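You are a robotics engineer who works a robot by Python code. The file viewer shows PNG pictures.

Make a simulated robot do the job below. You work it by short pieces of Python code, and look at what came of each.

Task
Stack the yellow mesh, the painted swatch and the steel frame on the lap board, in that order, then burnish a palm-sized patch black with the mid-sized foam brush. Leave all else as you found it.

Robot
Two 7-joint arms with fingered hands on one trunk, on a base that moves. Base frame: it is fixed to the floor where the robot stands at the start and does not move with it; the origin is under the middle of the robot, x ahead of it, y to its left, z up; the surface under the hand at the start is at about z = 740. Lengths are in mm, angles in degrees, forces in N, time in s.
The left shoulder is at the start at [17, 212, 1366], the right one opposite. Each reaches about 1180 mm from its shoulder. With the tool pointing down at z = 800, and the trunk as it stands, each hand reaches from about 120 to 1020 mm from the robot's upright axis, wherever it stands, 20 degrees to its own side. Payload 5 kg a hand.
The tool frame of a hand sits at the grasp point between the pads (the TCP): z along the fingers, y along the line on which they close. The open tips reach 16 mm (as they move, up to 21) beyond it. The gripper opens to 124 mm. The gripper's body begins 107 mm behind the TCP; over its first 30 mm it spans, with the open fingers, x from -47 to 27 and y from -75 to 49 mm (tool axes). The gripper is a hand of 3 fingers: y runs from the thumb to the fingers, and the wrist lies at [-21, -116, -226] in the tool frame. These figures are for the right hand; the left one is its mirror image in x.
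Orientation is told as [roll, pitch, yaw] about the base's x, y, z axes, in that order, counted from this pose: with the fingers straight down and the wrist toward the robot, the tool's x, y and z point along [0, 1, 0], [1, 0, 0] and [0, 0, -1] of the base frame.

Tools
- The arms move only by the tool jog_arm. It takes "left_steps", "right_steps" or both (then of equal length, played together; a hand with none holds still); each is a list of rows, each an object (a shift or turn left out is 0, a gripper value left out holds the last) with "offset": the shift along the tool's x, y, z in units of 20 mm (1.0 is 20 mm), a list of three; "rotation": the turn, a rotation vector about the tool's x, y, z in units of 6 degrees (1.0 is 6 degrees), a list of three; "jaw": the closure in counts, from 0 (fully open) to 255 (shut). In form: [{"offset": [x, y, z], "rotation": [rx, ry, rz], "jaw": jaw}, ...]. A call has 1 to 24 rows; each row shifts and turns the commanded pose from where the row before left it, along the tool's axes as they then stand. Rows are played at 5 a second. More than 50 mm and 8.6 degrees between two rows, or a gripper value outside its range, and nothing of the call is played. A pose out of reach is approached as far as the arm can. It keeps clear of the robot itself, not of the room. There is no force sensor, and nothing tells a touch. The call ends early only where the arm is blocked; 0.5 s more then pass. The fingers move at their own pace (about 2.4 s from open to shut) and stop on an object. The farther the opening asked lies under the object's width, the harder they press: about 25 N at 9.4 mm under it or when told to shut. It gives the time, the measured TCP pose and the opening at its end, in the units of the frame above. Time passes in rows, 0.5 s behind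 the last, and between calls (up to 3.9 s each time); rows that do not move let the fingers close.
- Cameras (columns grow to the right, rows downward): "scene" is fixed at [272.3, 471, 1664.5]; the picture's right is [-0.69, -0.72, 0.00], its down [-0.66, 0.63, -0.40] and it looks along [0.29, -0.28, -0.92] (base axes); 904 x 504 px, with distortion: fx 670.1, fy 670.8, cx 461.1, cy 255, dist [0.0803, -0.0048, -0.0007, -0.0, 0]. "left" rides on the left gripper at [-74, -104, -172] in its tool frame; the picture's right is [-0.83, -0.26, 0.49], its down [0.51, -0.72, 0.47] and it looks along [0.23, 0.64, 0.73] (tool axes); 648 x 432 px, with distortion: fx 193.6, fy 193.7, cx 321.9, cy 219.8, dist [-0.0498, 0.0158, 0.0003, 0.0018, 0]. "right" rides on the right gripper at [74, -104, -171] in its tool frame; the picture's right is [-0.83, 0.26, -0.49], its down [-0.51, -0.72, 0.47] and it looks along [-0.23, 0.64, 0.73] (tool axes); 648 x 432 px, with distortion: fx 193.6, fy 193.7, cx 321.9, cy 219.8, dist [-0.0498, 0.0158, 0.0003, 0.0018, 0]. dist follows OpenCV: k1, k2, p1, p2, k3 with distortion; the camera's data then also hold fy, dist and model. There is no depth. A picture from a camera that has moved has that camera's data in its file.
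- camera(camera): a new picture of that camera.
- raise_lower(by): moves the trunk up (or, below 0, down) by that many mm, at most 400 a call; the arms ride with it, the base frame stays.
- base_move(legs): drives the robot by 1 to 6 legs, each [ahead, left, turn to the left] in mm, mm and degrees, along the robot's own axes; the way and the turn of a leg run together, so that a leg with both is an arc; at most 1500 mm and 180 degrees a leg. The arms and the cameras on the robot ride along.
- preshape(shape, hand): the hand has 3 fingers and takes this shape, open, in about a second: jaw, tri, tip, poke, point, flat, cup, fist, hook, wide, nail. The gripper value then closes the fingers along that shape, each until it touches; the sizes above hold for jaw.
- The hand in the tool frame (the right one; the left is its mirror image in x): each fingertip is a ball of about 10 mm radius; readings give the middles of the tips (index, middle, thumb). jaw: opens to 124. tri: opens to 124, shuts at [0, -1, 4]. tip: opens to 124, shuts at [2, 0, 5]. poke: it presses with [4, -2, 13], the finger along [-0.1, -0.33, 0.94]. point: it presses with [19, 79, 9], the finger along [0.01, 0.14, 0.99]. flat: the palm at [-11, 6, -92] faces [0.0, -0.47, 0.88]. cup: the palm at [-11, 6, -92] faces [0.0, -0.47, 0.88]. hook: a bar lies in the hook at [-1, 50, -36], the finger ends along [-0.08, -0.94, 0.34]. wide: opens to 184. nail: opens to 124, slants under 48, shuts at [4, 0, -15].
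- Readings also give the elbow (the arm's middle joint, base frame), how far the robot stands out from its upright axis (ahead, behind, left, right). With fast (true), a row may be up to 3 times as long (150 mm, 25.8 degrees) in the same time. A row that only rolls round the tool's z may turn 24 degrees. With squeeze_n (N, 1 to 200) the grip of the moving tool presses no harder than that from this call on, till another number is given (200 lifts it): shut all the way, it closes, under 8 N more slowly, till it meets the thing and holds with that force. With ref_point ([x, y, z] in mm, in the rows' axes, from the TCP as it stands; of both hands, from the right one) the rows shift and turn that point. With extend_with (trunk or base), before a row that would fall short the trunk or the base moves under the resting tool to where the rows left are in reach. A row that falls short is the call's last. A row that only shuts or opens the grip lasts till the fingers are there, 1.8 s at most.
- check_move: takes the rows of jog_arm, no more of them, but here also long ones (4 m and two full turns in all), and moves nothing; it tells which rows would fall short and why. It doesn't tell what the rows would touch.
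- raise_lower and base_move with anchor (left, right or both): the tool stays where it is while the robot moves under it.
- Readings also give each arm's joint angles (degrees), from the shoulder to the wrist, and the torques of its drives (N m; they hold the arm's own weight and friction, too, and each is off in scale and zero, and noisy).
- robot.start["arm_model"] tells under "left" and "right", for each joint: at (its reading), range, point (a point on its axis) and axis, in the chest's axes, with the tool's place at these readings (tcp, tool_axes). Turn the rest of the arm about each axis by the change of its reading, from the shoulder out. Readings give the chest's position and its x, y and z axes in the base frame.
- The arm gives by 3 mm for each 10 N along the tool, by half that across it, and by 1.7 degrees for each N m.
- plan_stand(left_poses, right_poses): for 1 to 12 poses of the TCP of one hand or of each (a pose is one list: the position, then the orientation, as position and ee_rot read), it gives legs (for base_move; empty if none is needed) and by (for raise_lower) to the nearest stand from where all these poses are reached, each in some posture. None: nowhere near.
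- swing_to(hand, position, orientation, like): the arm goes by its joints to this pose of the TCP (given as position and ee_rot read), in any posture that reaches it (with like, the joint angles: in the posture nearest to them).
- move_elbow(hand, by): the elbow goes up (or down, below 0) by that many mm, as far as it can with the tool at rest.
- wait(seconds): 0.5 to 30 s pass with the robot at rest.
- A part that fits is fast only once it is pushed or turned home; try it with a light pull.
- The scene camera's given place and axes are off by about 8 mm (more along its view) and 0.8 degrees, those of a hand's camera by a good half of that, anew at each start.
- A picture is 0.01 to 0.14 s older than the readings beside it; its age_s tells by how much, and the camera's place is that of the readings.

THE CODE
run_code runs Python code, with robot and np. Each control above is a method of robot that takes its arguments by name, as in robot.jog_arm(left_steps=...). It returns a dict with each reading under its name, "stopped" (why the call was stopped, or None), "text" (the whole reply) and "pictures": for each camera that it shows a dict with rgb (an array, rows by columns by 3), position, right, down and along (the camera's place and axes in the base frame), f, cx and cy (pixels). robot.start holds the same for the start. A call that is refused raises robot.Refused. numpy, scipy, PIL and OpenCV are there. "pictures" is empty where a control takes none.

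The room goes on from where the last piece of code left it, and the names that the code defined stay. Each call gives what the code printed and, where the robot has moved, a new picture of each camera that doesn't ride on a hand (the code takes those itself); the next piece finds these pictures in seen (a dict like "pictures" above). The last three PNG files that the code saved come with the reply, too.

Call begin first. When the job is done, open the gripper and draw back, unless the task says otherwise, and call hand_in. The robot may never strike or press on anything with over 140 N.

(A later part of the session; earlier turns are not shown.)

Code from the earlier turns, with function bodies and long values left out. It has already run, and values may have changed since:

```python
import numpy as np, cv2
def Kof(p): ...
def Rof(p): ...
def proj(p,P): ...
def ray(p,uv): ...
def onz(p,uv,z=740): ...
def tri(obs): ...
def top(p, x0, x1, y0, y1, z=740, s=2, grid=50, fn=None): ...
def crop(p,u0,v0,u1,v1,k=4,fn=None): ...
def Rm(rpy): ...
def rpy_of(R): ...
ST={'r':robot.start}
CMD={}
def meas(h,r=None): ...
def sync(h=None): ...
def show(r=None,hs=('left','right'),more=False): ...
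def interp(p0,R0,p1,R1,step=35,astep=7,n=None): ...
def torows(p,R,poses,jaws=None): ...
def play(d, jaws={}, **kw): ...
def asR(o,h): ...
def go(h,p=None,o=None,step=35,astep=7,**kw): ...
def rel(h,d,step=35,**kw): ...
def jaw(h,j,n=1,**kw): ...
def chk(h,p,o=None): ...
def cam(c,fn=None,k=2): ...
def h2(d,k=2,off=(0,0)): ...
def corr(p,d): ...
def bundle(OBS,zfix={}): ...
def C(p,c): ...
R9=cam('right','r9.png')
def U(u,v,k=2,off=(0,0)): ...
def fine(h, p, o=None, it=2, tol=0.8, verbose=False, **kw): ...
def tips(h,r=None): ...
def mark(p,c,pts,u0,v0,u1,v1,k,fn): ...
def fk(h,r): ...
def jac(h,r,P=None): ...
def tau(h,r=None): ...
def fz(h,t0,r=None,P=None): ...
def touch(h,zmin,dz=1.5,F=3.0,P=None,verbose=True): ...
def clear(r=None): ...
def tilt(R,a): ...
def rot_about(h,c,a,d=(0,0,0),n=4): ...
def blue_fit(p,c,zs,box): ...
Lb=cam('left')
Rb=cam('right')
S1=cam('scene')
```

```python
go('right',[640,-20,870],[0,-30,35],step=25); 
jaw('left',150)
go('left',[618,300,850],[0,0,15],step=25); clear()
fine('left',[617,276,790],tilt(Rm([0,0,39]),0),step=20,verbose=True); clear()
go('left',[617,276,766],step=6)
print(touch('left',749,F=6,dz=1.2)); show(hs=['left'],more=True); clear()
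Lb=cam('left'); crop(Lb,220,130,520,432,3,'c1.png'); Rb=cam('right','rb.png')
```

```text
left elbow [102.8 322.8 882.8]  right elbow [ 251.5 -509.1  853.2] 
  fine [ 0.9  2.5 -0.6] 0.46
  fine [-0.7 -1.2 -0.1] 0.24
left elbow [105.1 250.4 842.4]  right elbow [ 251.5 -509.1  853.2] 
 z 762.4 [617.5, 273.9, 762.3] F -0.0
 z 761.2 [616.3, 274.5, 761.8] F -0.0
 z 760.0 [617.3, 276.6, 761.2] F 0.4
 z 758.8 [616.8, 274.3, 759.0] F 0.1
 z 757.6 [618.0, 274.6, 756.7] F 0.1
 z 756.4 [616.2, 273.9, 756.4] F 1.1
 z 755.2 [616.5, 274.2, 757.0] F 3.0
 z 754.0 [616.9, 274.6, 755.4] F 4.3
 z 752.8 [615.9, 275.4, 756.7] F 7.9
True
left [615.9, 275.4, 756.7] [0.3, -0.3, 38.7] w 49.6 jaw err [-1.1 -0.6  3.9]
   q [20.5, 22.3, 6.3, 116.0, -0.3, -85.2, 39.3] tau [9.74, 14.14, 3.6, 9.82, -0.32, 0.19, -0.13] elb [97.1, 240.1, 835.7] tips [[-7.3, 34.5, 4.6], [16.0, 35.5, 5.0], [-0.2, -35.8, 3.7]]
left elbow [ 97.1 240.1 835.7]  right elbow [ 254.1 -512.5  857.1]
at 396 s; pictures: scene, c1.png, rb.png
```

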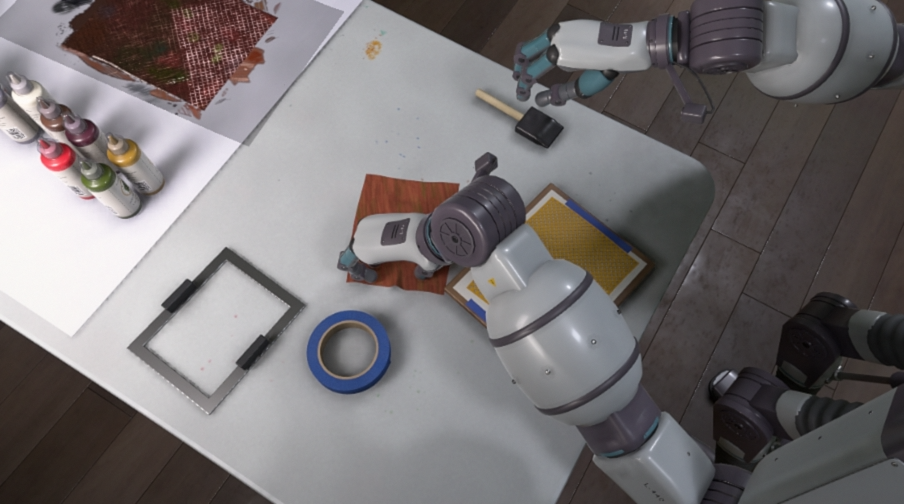

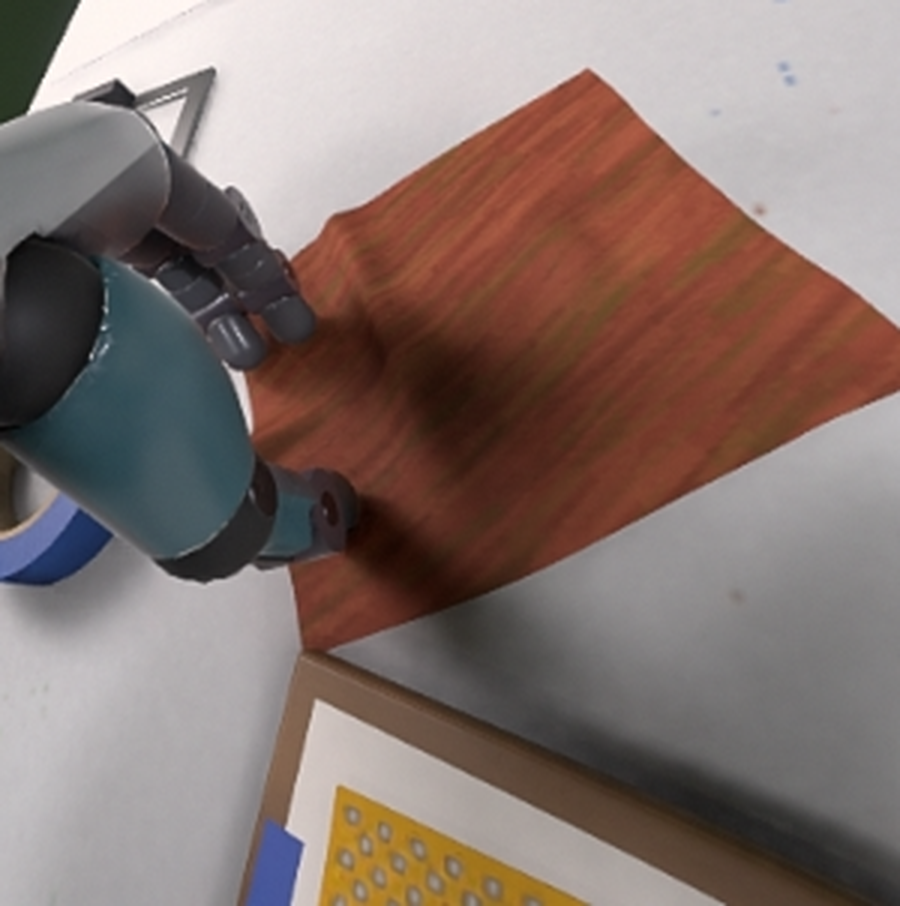

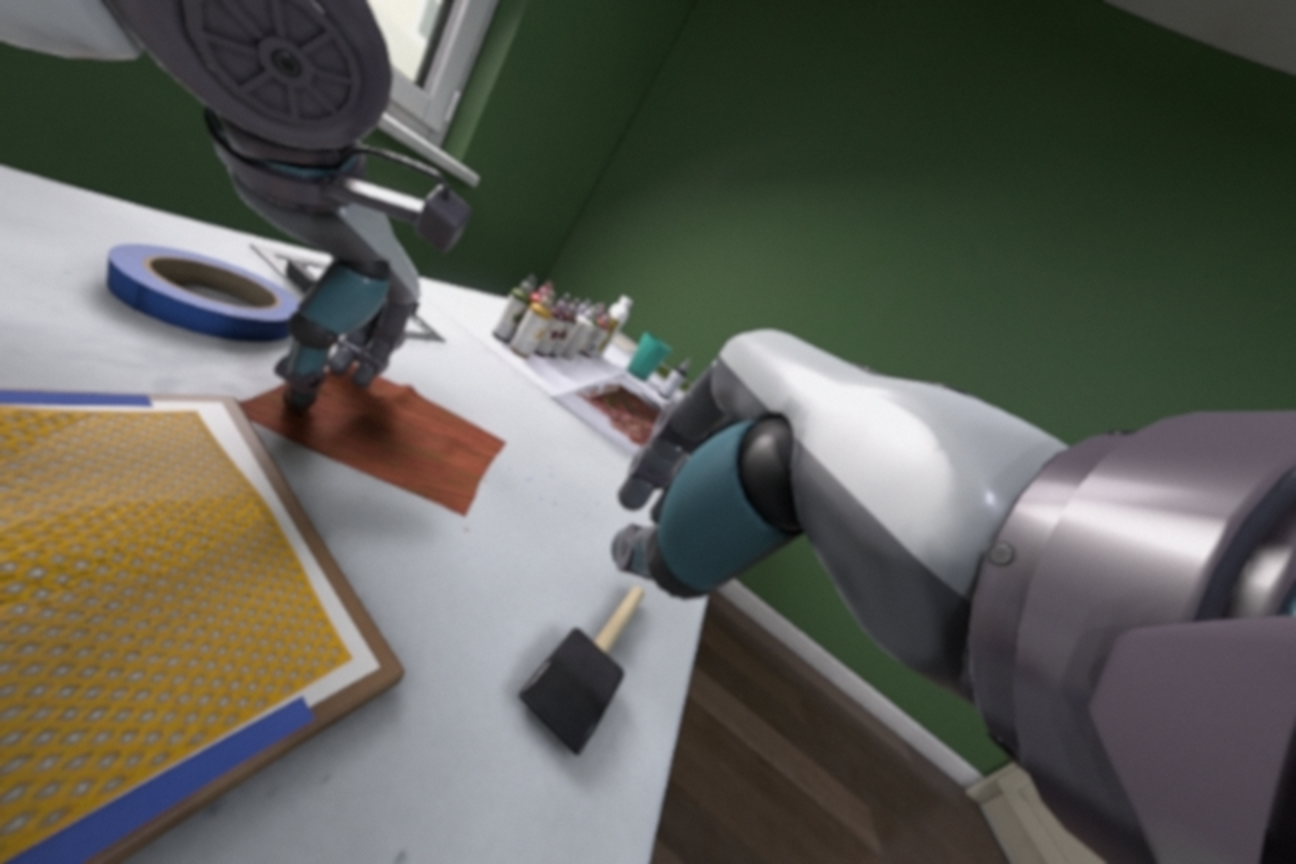

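```python
rel('left',[0,0,1.0])
jaw('left',195,squeeze_n=20); jaw('left',195,n=1); show(hs=['left'],more=True)
Lb=cam('left'); crop(Lb,220,130,560,432,3,'c1.png'); Rb=cam('right'); crop(Rb,80,130,300,300,5,'c2.png');
```

```text
left [615.8, 275.0, 756.8] [0.1, -0.1, 38.7] w 26.2 jaw err [-1.2 -1.   3. ]
   q [20.5, 22.3, 6.4, 116.1, -0.2, -85.3, 39.3] tau [10.2, 15.29, 3.71, 10.96, -0.44, 0.36, 0.0] elb [95.6, 238.9, 837.5] tips [[-7.9, 25.3, 4.4], [16.0, 23.5, 5.2], [0.1, -24.6, 4.3]]
at 398 s; pictures: scene, c1.png, c2.png
```

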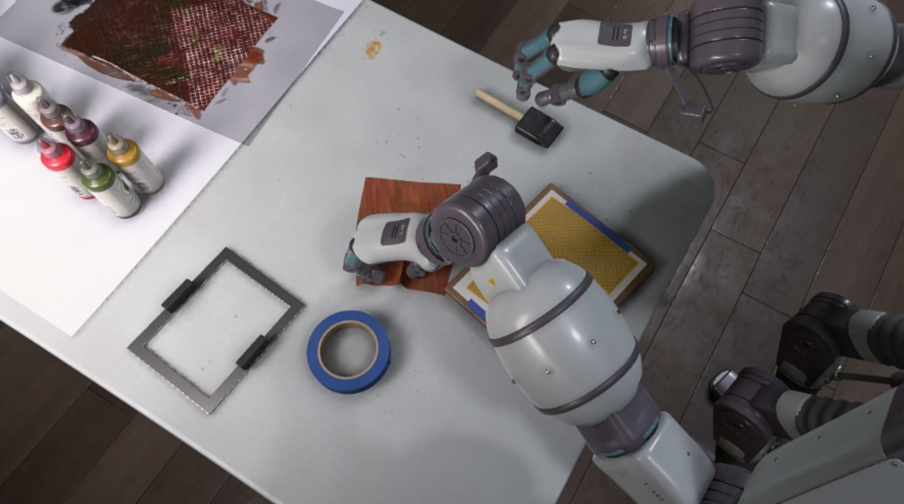

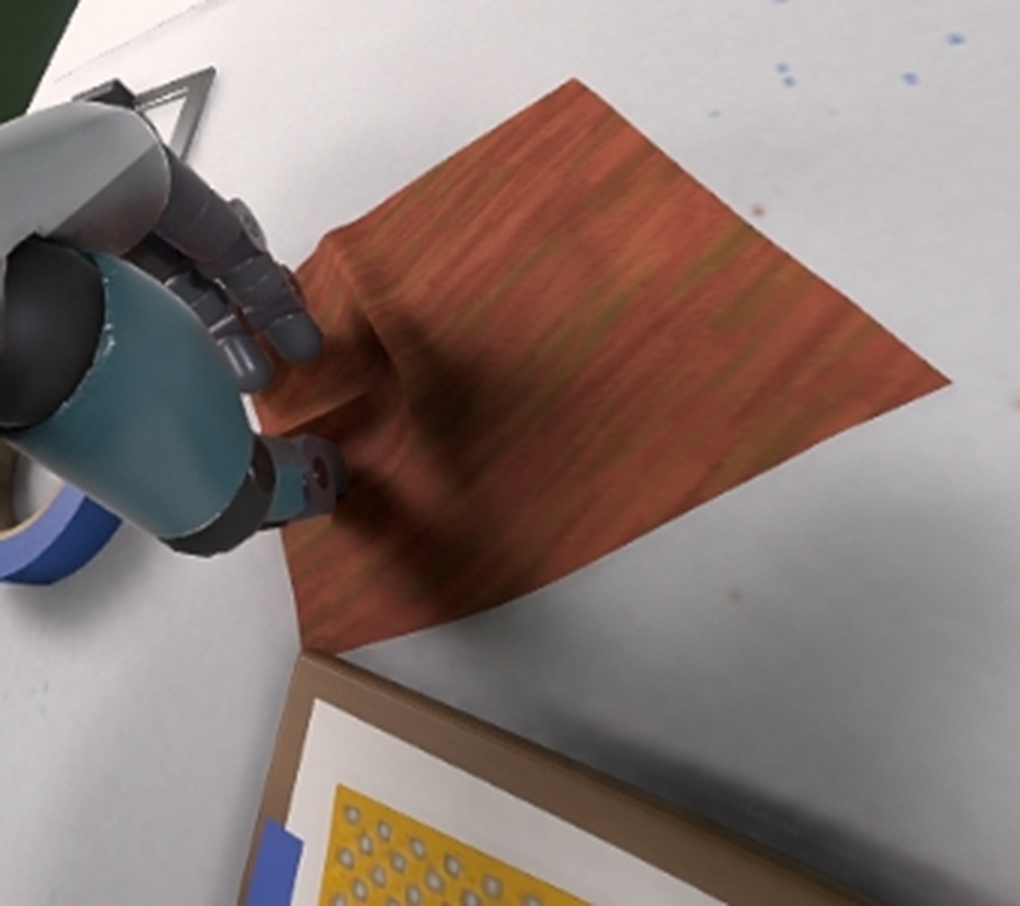

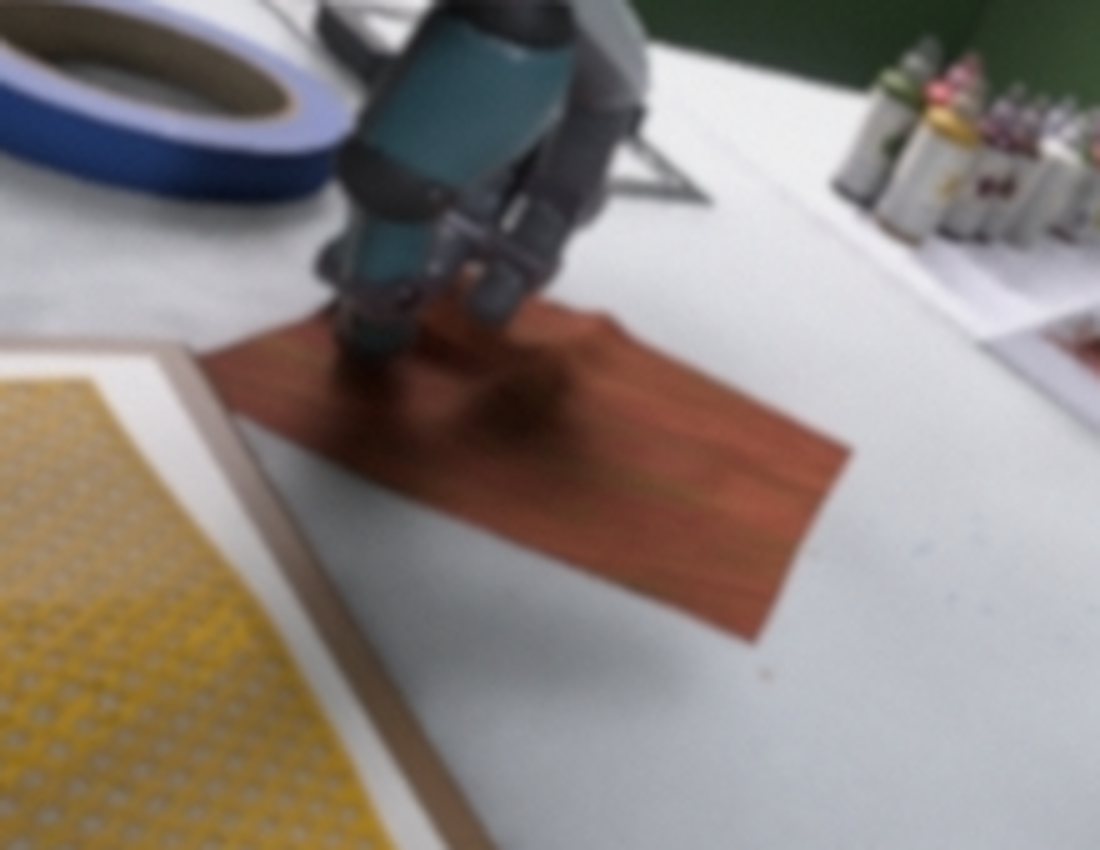

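```python
jaw('left',255,squeeze_n=15); jaw('left',255,n=2); show(hs=['left'],more=True)
Lb=cam('left'); crop(Lb,220,130,560,432,3,'c3.png')
rel('left',[4,-4,45],step=6); show(hs=['left'],more=True)
Lb=cam('left'); crop(Lb,220,130,560,432,3,'c1.png'); Rb=cam('right'); crop(Rb,80,100,300,300,5,'c2.png');
```

```text
left [616.0, 274.2, 757.5] [0.1, -0.1, 38.8] w 0.1 jaw err [-1.  -1.8  3.7]
   q [20.6, 22.3, 6.4, 116.1, -0.1, -85.4, 39.3] tau [9.56, 14.69, 3.15, 9.93, -0.17, -0.14, -0.13] elb [97.3, 242.5, 835.4] tips [[-9.4, 5.5, 6.0], [16.2, 2.6, 5.1], [0.6, -10.6, 5.0]]
left [623.1, 271.7, 800.2] [0.2, 0.0, 38.7] w 0.1 jaw err [ 2.1 -0.3  1.4]
   q [23.4, 23.0, 6.7, 119.0, 0.9, -91.1, 38.2] tau [13.77, 15.84, 4.83, 12.88, -0.8, 0.83, 0.04] elb [119.9, 245.4, 841.9] tips [[-10.9, 5.5, 6.4], [14.0, 2.2, 5.2], [0.3, -10.8, 3.9]]
at 404 s; pictures: scene, c3.png, c1.png, c2.png
```

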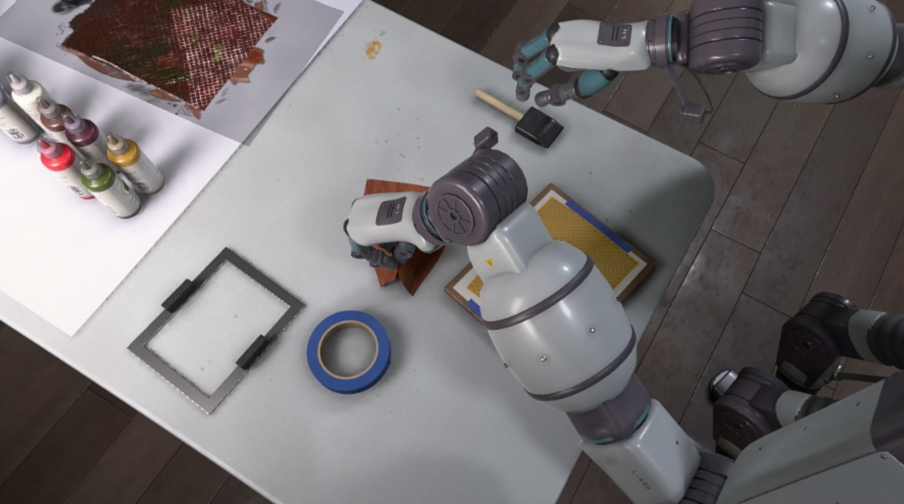

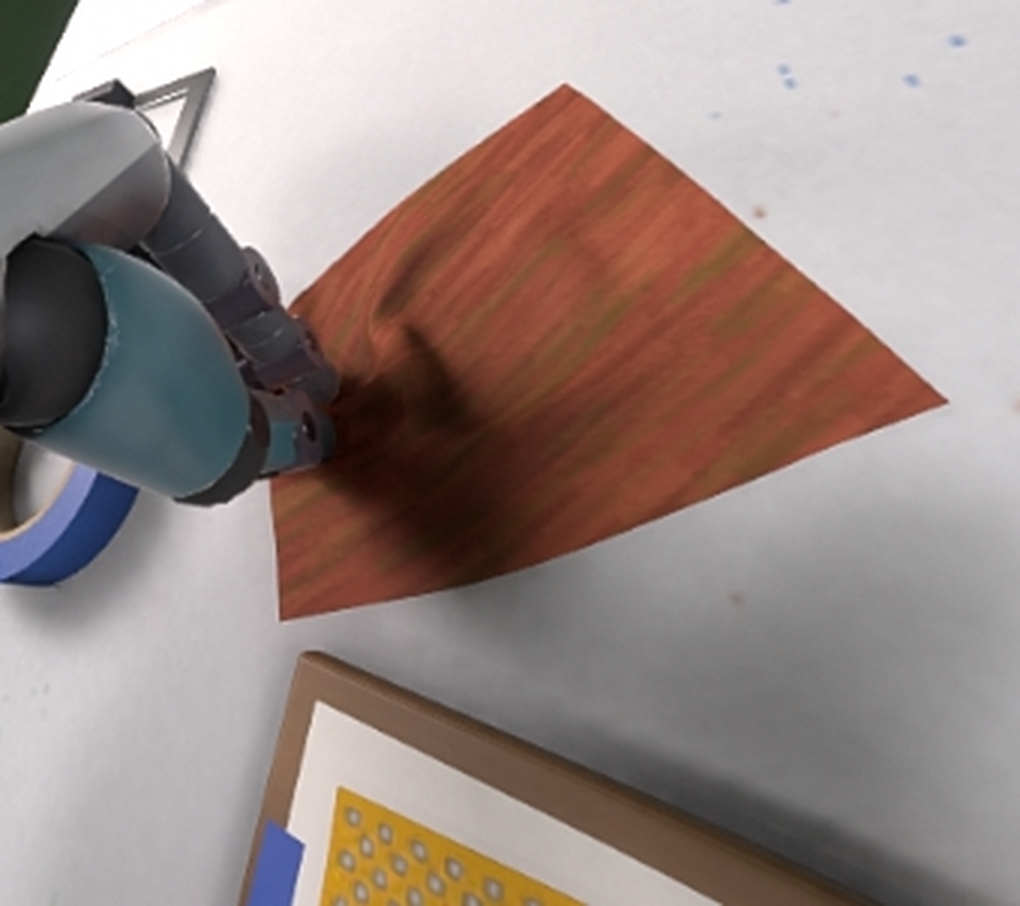

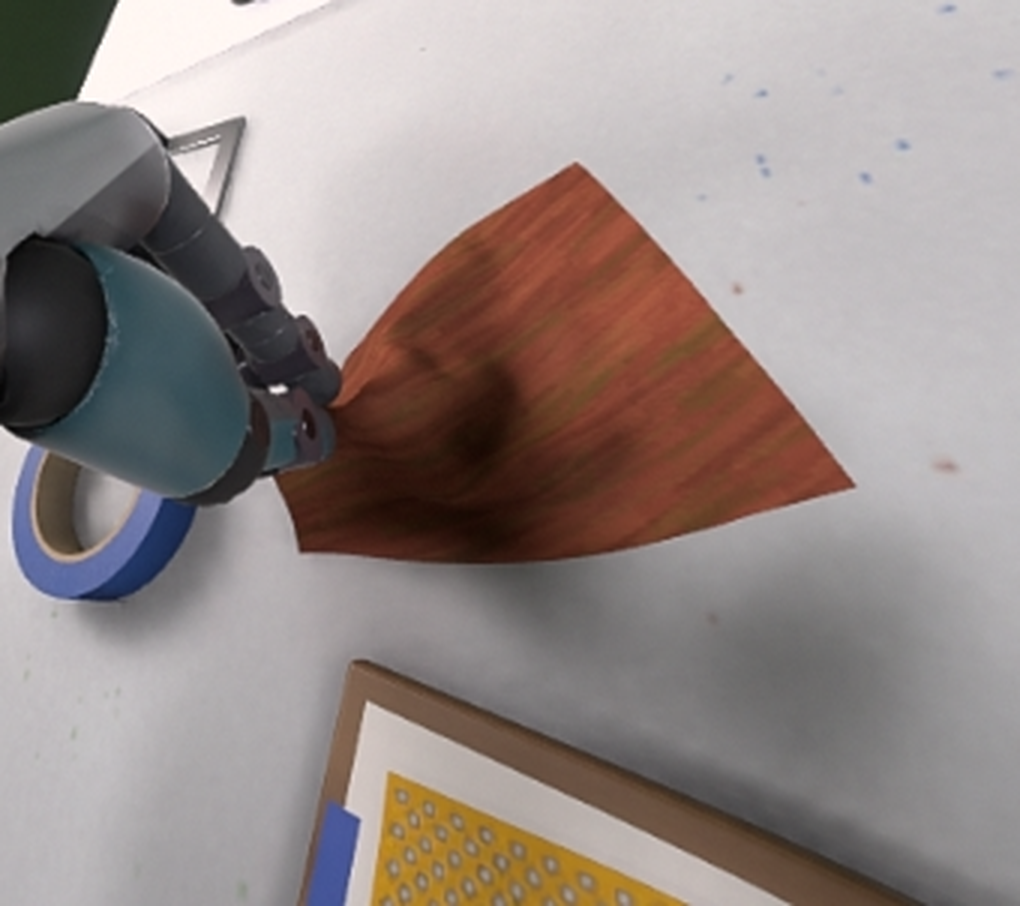

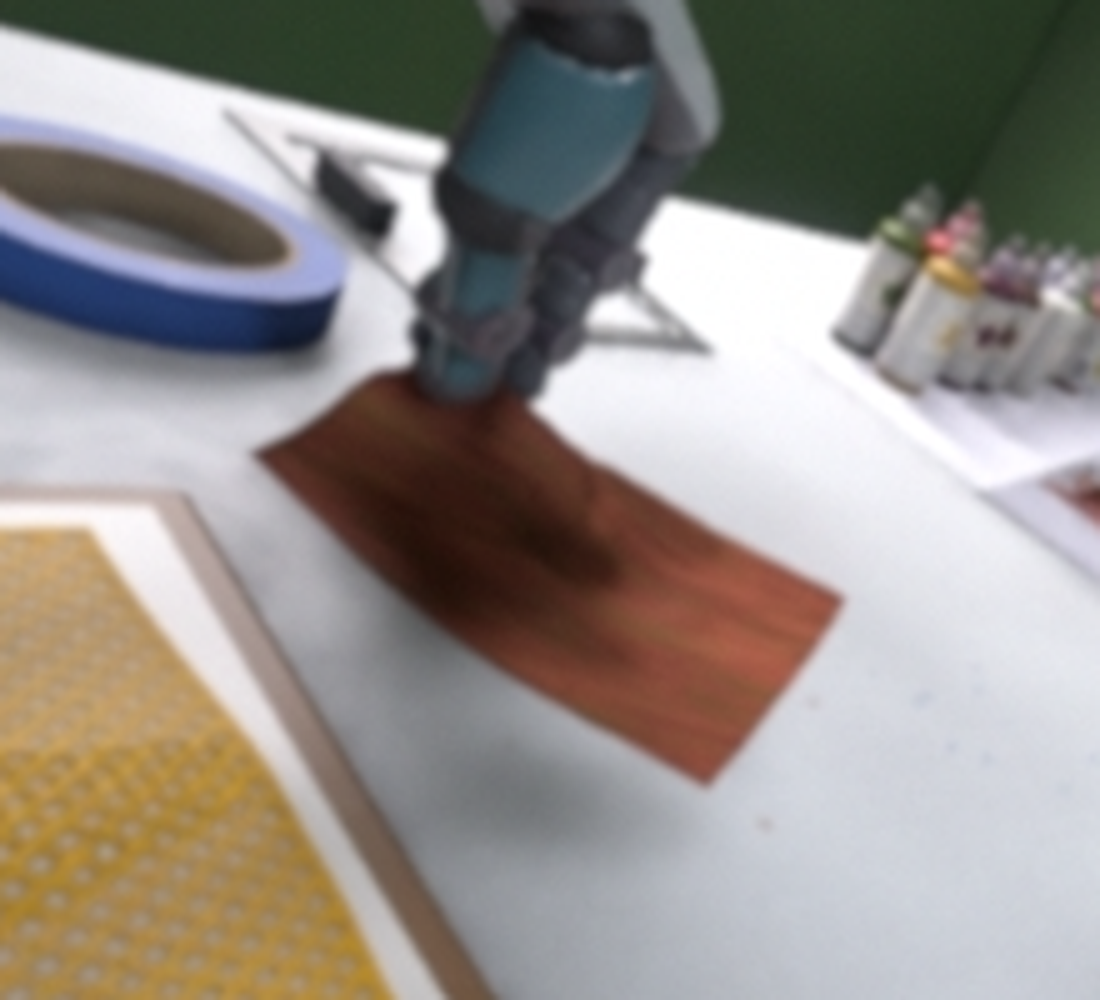

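```python
go('right',[620,-170,880],[0,-25,50],step=25); clear()
go('left',[640,250,860],[0,0,30],step=10); show(hs=['left'])
Rb=cam('right'); crop(Rb,80,40,350,300,3,'c3.png')
go('left',[650,230,940],[0,0,15],step=10); show(hs=['left'],more=True); clear()
Lb=cam('left'); crop(Lb,220,130,560,432,3,'c1.png'); Rb=cam('right'); crop(Rb,80,40,350,300,4,'c2.png');
```

```text
left elbow [119.3 243.6 839.7]  right elbow [ 262.6 -699.2  985. ] 
left [640.5, 249.7, 858.8] [0.2, 0.0, 29.7] w 0.1 jaw err [ 0.5 -0.3 -1.2]
left [648.0, 228.9, 942.0] [0.2, 0.1, 15.0] w 0.1 jaw err [-2.  -1.1  2. ]
   q [35.1, 30.0, 6.1, 124.9, 21.1, -100.7, 22.8] tau [18.92, 16.96, 6.26, 9.78, -0.47, 1.01, 0.11] elb [201.3, 297.5, 881.0] tips [[-10.9, 5.5, 6.4], [14.0, 2.2, 5.2], [0.3, -10.8, 3.9]]
left elbow [201.3 297.5 881. ]  right elbow [ 262.6 -699.2  985. ]
at 412 s; pictures: scene, c3.png, c1.png, c2.png
```

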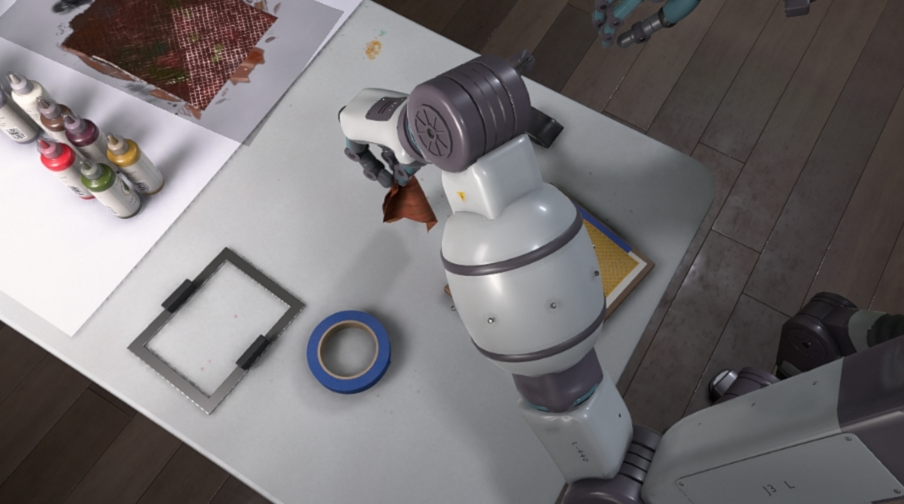

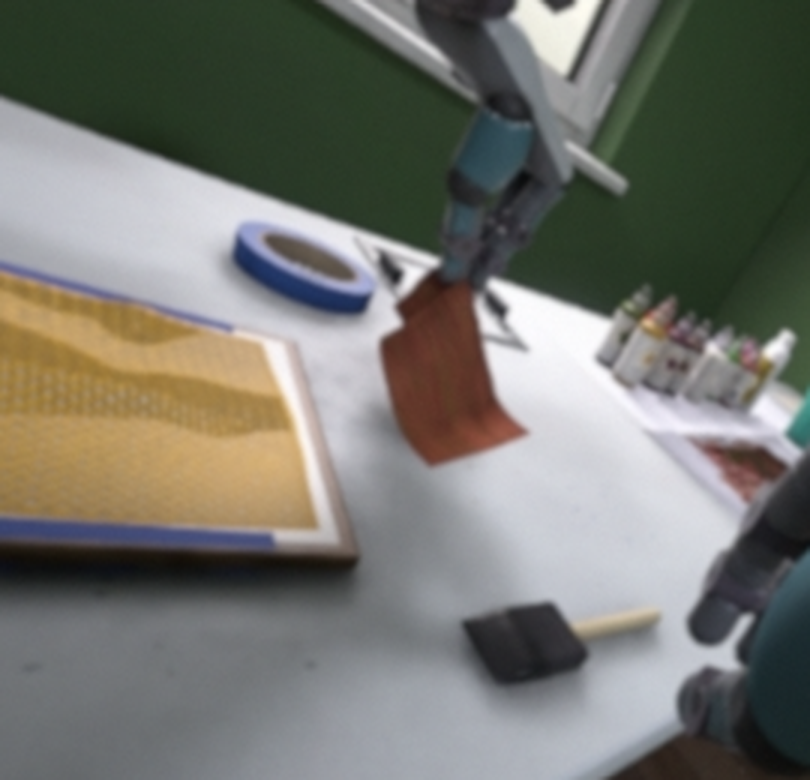

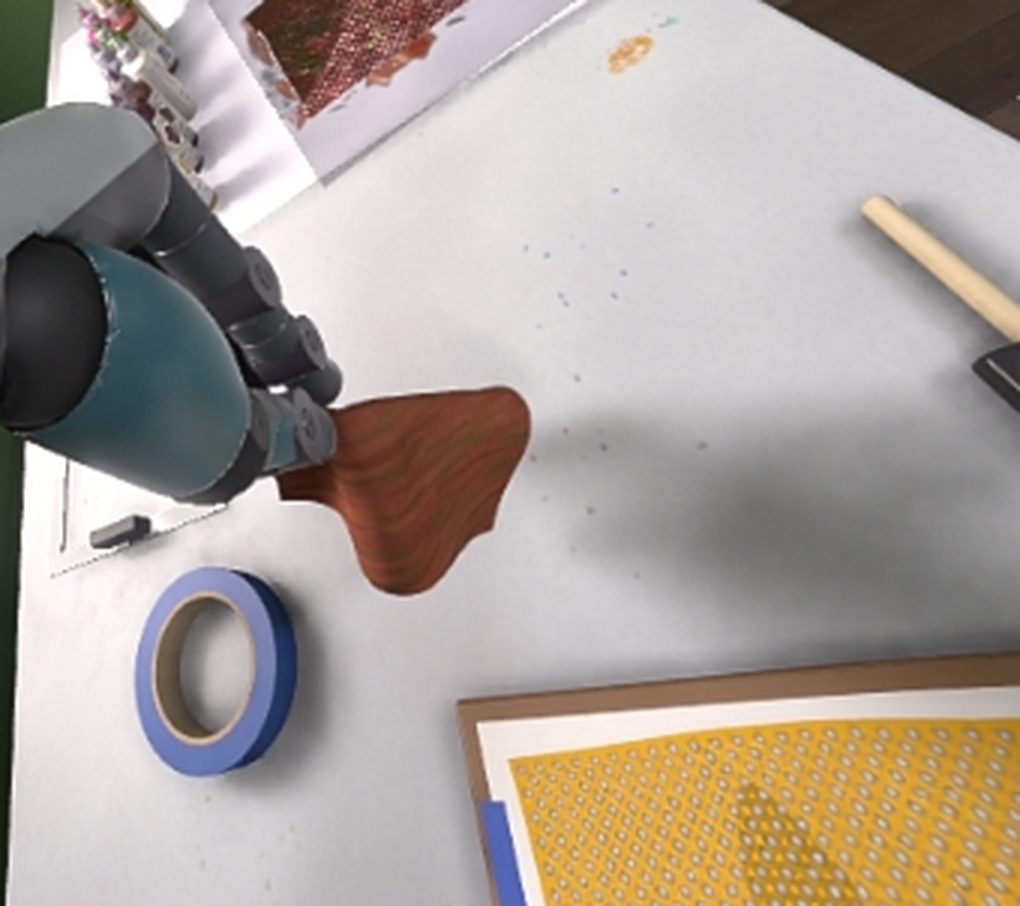

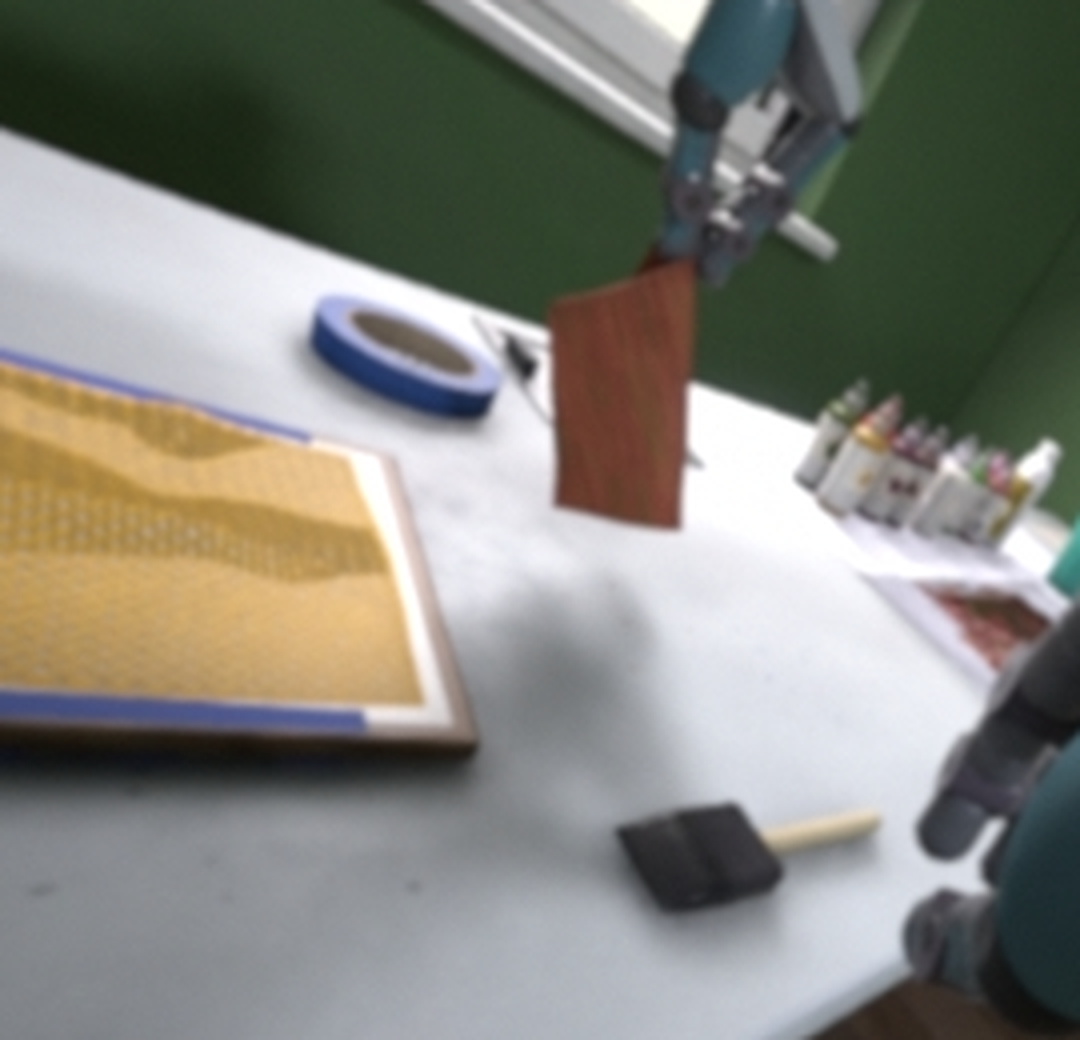

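```python
print(chk('left',[461,40,950],[0,-10,3.5]))
go('right',[600,-260,880],[0,-25,60],step=25); clear()
go('left',[630,200,965],[0,-10,8],step=10)
go('left',[540,110,965],[0,-10,3.5],step=12); clear(); show(hs=['left'],more=True)
go('left',[461,45,955],[0,-10,3.5],step=10); clear(); show(hs=['left'],more=True)
Lb=cam('left','lb.png'); Rb=cam('right','rb.png')
```

```text
left hand would fall short: row 1 (row 1: joint 4 at its end (1 is at the shoulder); short by 122.0 mm and 7.0 degrees; no clear posture reaches the last pose from here; it does with the base -141.0 mm ahead and 141.0 to the left; it does with the tool turned by [-2.0, 30.0, 0.0] degrees about the base axes; with extend_with the robot looks for a place from which the rows are in reach)
left fingertips at the last pose, as now bent (base frame): [[466.0, 30.0, 945.0], [462.0, 55.0, 946.0], [450.0, 39.0, 944.0]]
left elbow [200.8 297.2 881.9]  right elbow [ 240.8 -781.2 1096.3] 
left elbow [122.4 277.6 855.2]  right elbow [ 240.8 -781.2 1096.3] 
left [561.5, 129.6, 963.3] [-0.1, -9.5, 4.3] w 0.1 jaw err [21.5 19.6 -1.7]
   q [24.2, 27.6, 4.3, 143.8, 19.1, -96.2, 22.4] tau [11.74, 13.61, 4.95, 8.91, -0.48, 1.22, 0.08] elb [122.4, 277.6, 855.2] tips [[-10.9, 5.5, 6.4], [14.0, 2.2, 5.2], [0.3, -10.8, 3.9]]
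left elbow [122.4 277.6 855.2]  right elbow [ 240.8 -781.2 1096.3] 
left [561.4, 129.8, 963.3] [-0.1, -9.5, 4.3] w 0.1 jaw err [100.4  84.8   8.3]
   q [24.3, 27.6, 4.4, 143.8, 19.2, -96.3, 22.4] tau [12.03, 14.04, 4.66, 8.6, -0.55, 1.2, 0.12] elb [122.4, 277.6, 855.2] tips [[-10.9, 5.5, 6.4], [14.0, 2.2, 5.2], [0.3, -10.8, 3.9]]
at 423 s; pictures: scene, lb.png, rb.png
```

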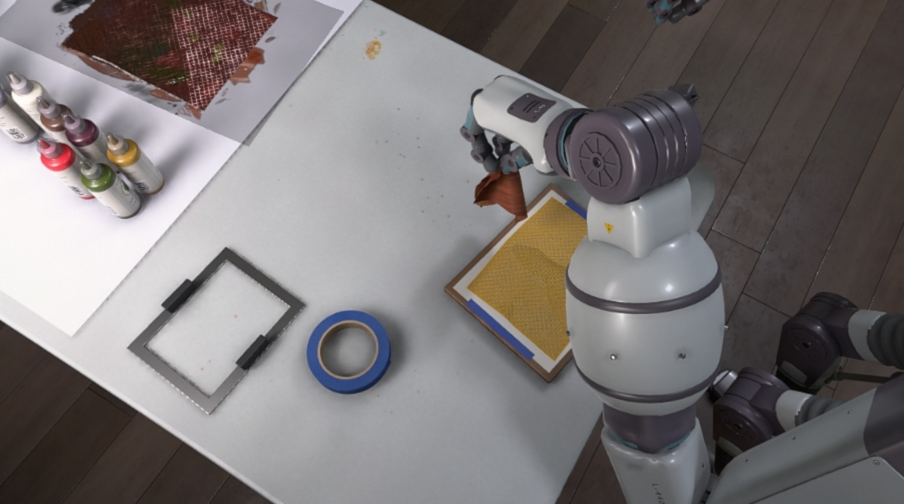

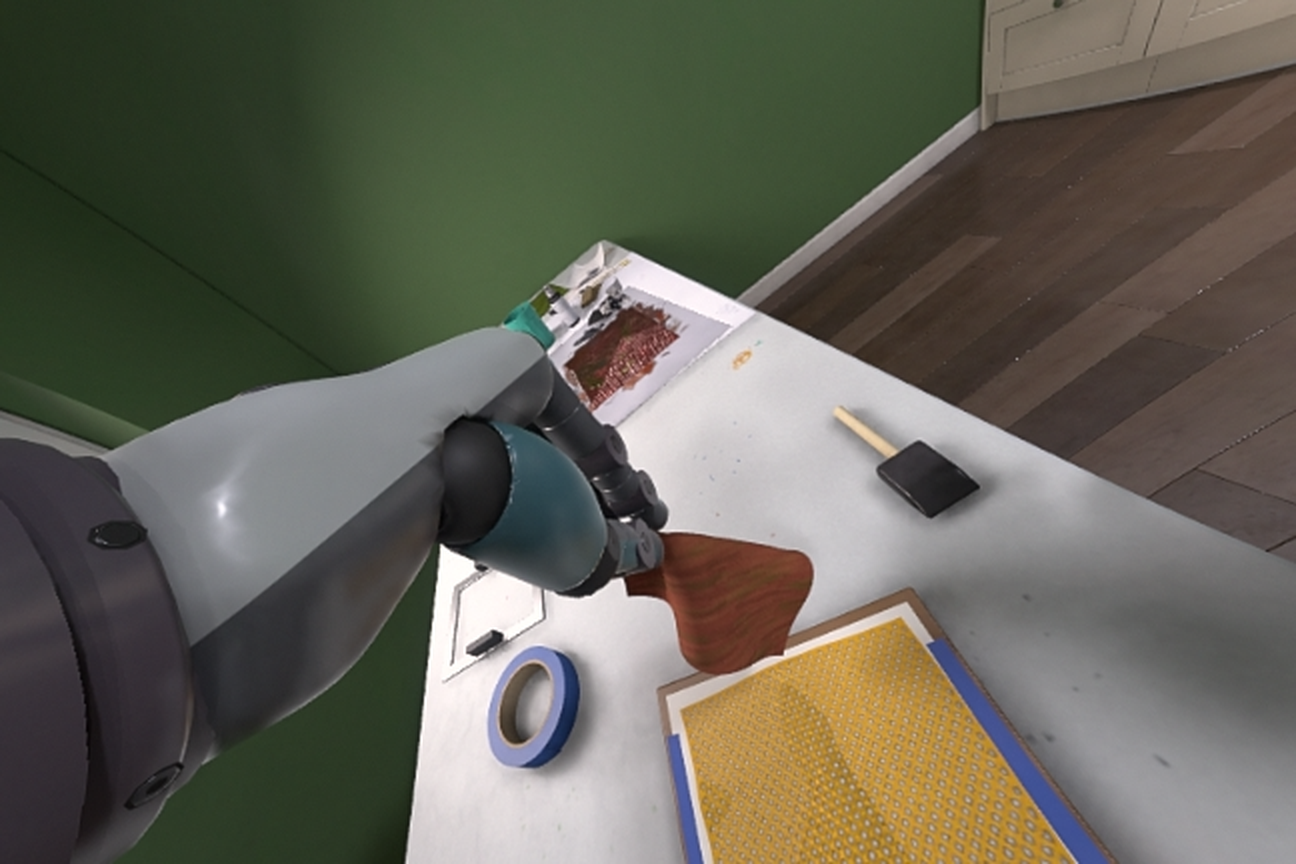

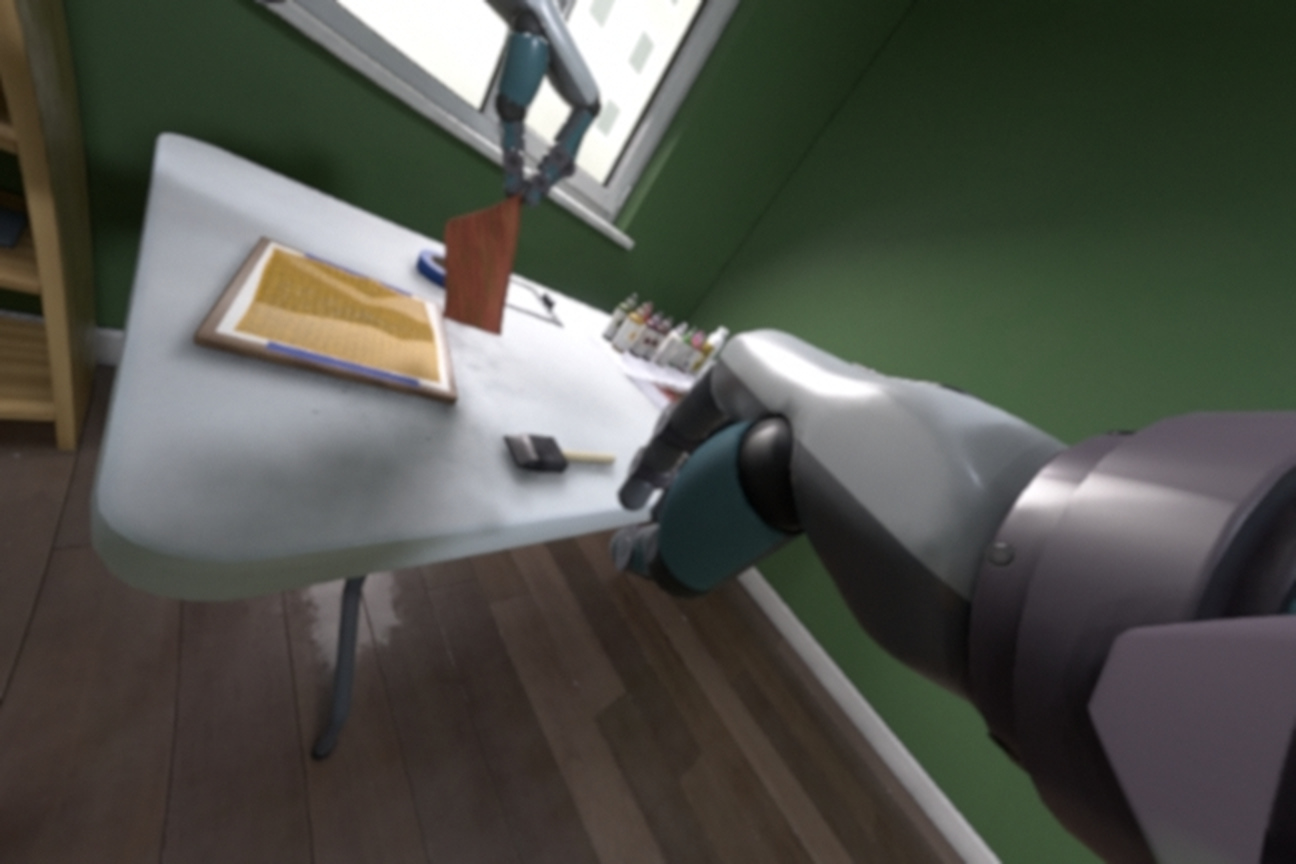

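```python
sync('left')
print(onz(C(R9,'right'),[U(820,690),U(838,860),U(802,570)],0))
r=robot.raise_lower(by=70,anchor='both'); ST['r']=r; show(more=True); print(r['chest position'],r['stopped']); clear()
print(chk('left',[461,40,950],[0,0,3.5]))
```

```text
[[ -748.29  -626.27     0.  ]
 [ -814.87  -182.84     0.  ]
 [ -644.93 -1062.36     0.  ]]
left [561.7, 129.2, 962.9] [-0.1, -9.4, 4.3] w 0.1 jaw err [ 0.3 -0.6 -0.4]
   q [9.8, 25.3, 1.2, 135.4, 14.1, -84.5, 20.6] tau [11.66, 13.67, 4.96, 11.11, -0.44, 1.19, 0.09] elb [55.8, 258.2, 920.3] tips [[-10.9, 5.5, 6.4], [14.0, 2.2, 5.2], [0.3, -10.8, 3.9]]
right [600.0, -260.7, 878.0] [0.0, -25.3, 60.0] w 11.5 jaw err [ 0.  -0.7 -2. ]
   q [53.9, 59.0, -71.6, 111.7, 84.5, -16.1, -28.9] tau [32.77, 16.44, 13.34, 8.66, 0.58, 1.03, -0.1] elb [233.5, -761.4, 1153.9] tips [[7.6, 14.1, 4.8], [-15.2, 15.1, 5.5], [0.2, -15.6, 2.5]]
[26.5, -157.0, 1357.5] None
left elbow [ 55.8 258.2 920.3]  right elbow [ 233.5 -761.4 1153.9] 
left hand would fall short: row 1 (row 1: joint 4 at its end (1 is at the shoulder); short by 9.0 mm and 1.0 degrees; the last pose is in reach with the trunk moved by -500.0 mm; with extend_with the robot looks for a place from which the rows are in reach)
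left fingertips at the last pose, as now bent (base frame): [[467.0, 31.0, 944.0], [463.0, 56.0, 945.0], [451.0, 40.0, 946.0]]
at 429 s; pictures: scene
```

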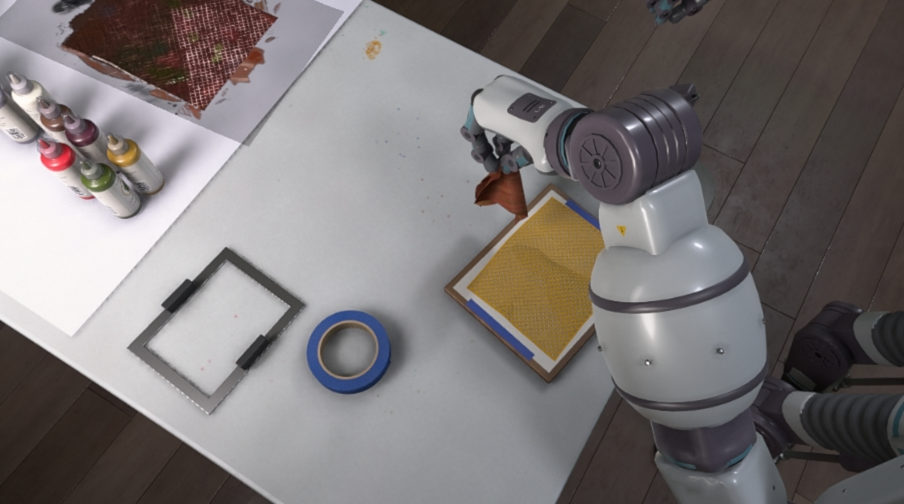

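```python
r=robot.base_move(legs=[[-90,0,0]],anchor='both'); ST['r']=r; show(more=True); print(r['robot x, y, heading'],r['stopped']); clear()
ST['r']=robot.wait(seconds=1); sync()
def chkpath(h,poses):
    return robot.check_move(**{h+'_steps':torows(*CMD[h],[(np.array(p,float),asR(o,h)) for p,o in poses])})['text']
print(chkpath('left',[([461,40,950],[0,0,3.5]),([461,50,910],[0,0,3.5]),([456,120,850],[0,0,3.5]),([452,190,780],[0,0,3.5])]))
```

```text
left [561.2, 131.1, 963.3] [0.2, -9.9, 4.3] w 0.1 jaw err [-0.2  1.3  0. ]
   q [20.1, 24.1, -3.1, 123.6, 13.3, -82.7, 19.0] tau [18.4, 12.16, 4.93, 12.05, -0.45, 1.44, 0.1] elb [47.9, 249.5, 930.0] tips [[-10.9, 5.5, 6.4], [14.0, 2.2, 5.2], [0.3, -10.8, 3.9]]
right [599.2, -258.4, 878.9] [0.1, -25.2, 60.2] w 11.5 jaw err [-0.8  1.6 -1.1]
   q [56.1, 51.3, -67.4, 98.5, 99.7, -22.9, -44.5] tau [38.3, 14.56, 15.73, 7.22, 0.92, 0.95, -0.23] elb [190.5, -720.9, 1129.7] tips [[7.6, 14.1, 4.8], [-15.2, 15.1, 5.5], [0.2, -15.6, 2.5]]
[-68.8, -156.1, -0.4] None
left elbow [ 47.9 249.5 930. ]  right elbow [ 190.5 -720.9 1129.7] 
every row is in reach
left fingertips at the last pose, as now bent (base frame): [[458.0, 181.0, 775.0], [453.0, 206.0, 776.0], [441.0, 190.0, 777.0]]
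at 437 s; pictures: scene
```

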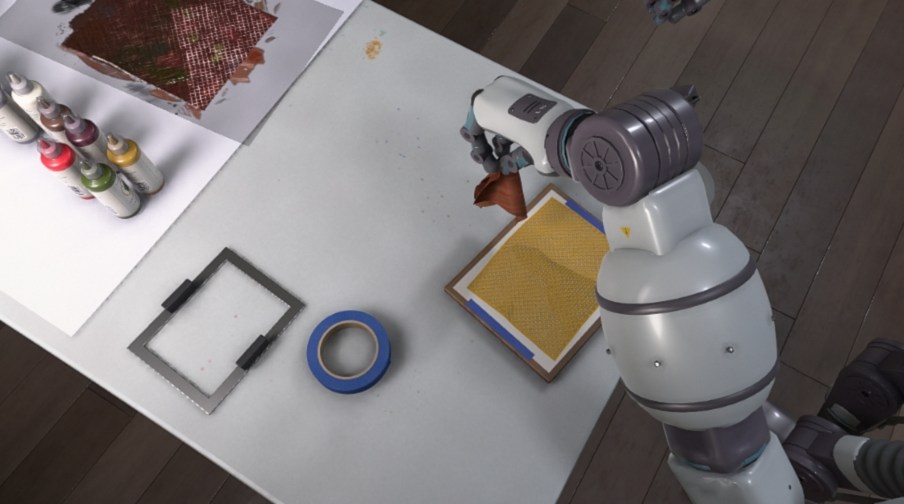

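```python
t=chkpath('right',[([700,-120,880],[0,-25,80]),([700,0,860],[0,-30,100])]); print(t)
go('left',[461,50,955],[0,0,3.5],step=12); clear(); show(hs=['left'],more=True)
if t.startswith('every'):
    go('right',[700,-120,880],[0,-25,80],step=25); go('right',[700,0,860],[0,-30,100],step=25); show(hs=['right'],more=True)
Lb=cam('left','lb.png'); Rb=cam('right','rb.png')
```

```text
every row is in reach
right fingertips at the last pose, as now bent (base frame): [[690.0, 13.0, 863.0], [712.0, 18.0, 864.0], [702.0, -12.0, 850.0]]
left elbow [ 29.4 217.4 913.3]  right elbow [ 190.5 -720.9 1129.7] 
left [461.4, 50.5, 957.9] [-0.1, 0.2, 3.6] w 0.1 jaw err [0.4 0.5 2.9]
   q [17.3, 20.4, -9.5, 133.8, 10.0, -99.0, 23.7] tau [15.81, 8.33, 3.97, 10.93, -0.36, 0.97, 0.01] elb [29.4, 217.4, 913.3] tips [[-10.9, 5.5, 6.4], [14.0, 2.2, 5.2], [0.3, -10.8, 3.9]]
right [698.7, -1.1, 862.8] [-0.3, -30.2, 100.2] w 11.5 jaw err [-1.3 -1.1  2.8]
   q [69.3, 4.8, -60.3, 36.9, 120.1, -69.5, -94.9] tau [57.3, -8.62, 8.37, 9.69, 2.54, -0.51, -0.31] elb [365.9, -378.3, 1114.3] tips [[7.6, 14.1, 4.8], [-15.2, 15.1, 5.5], [0.2, -15.6, 2.5]]
at 447 s; pictures: scene, lb.png, rb.png
```

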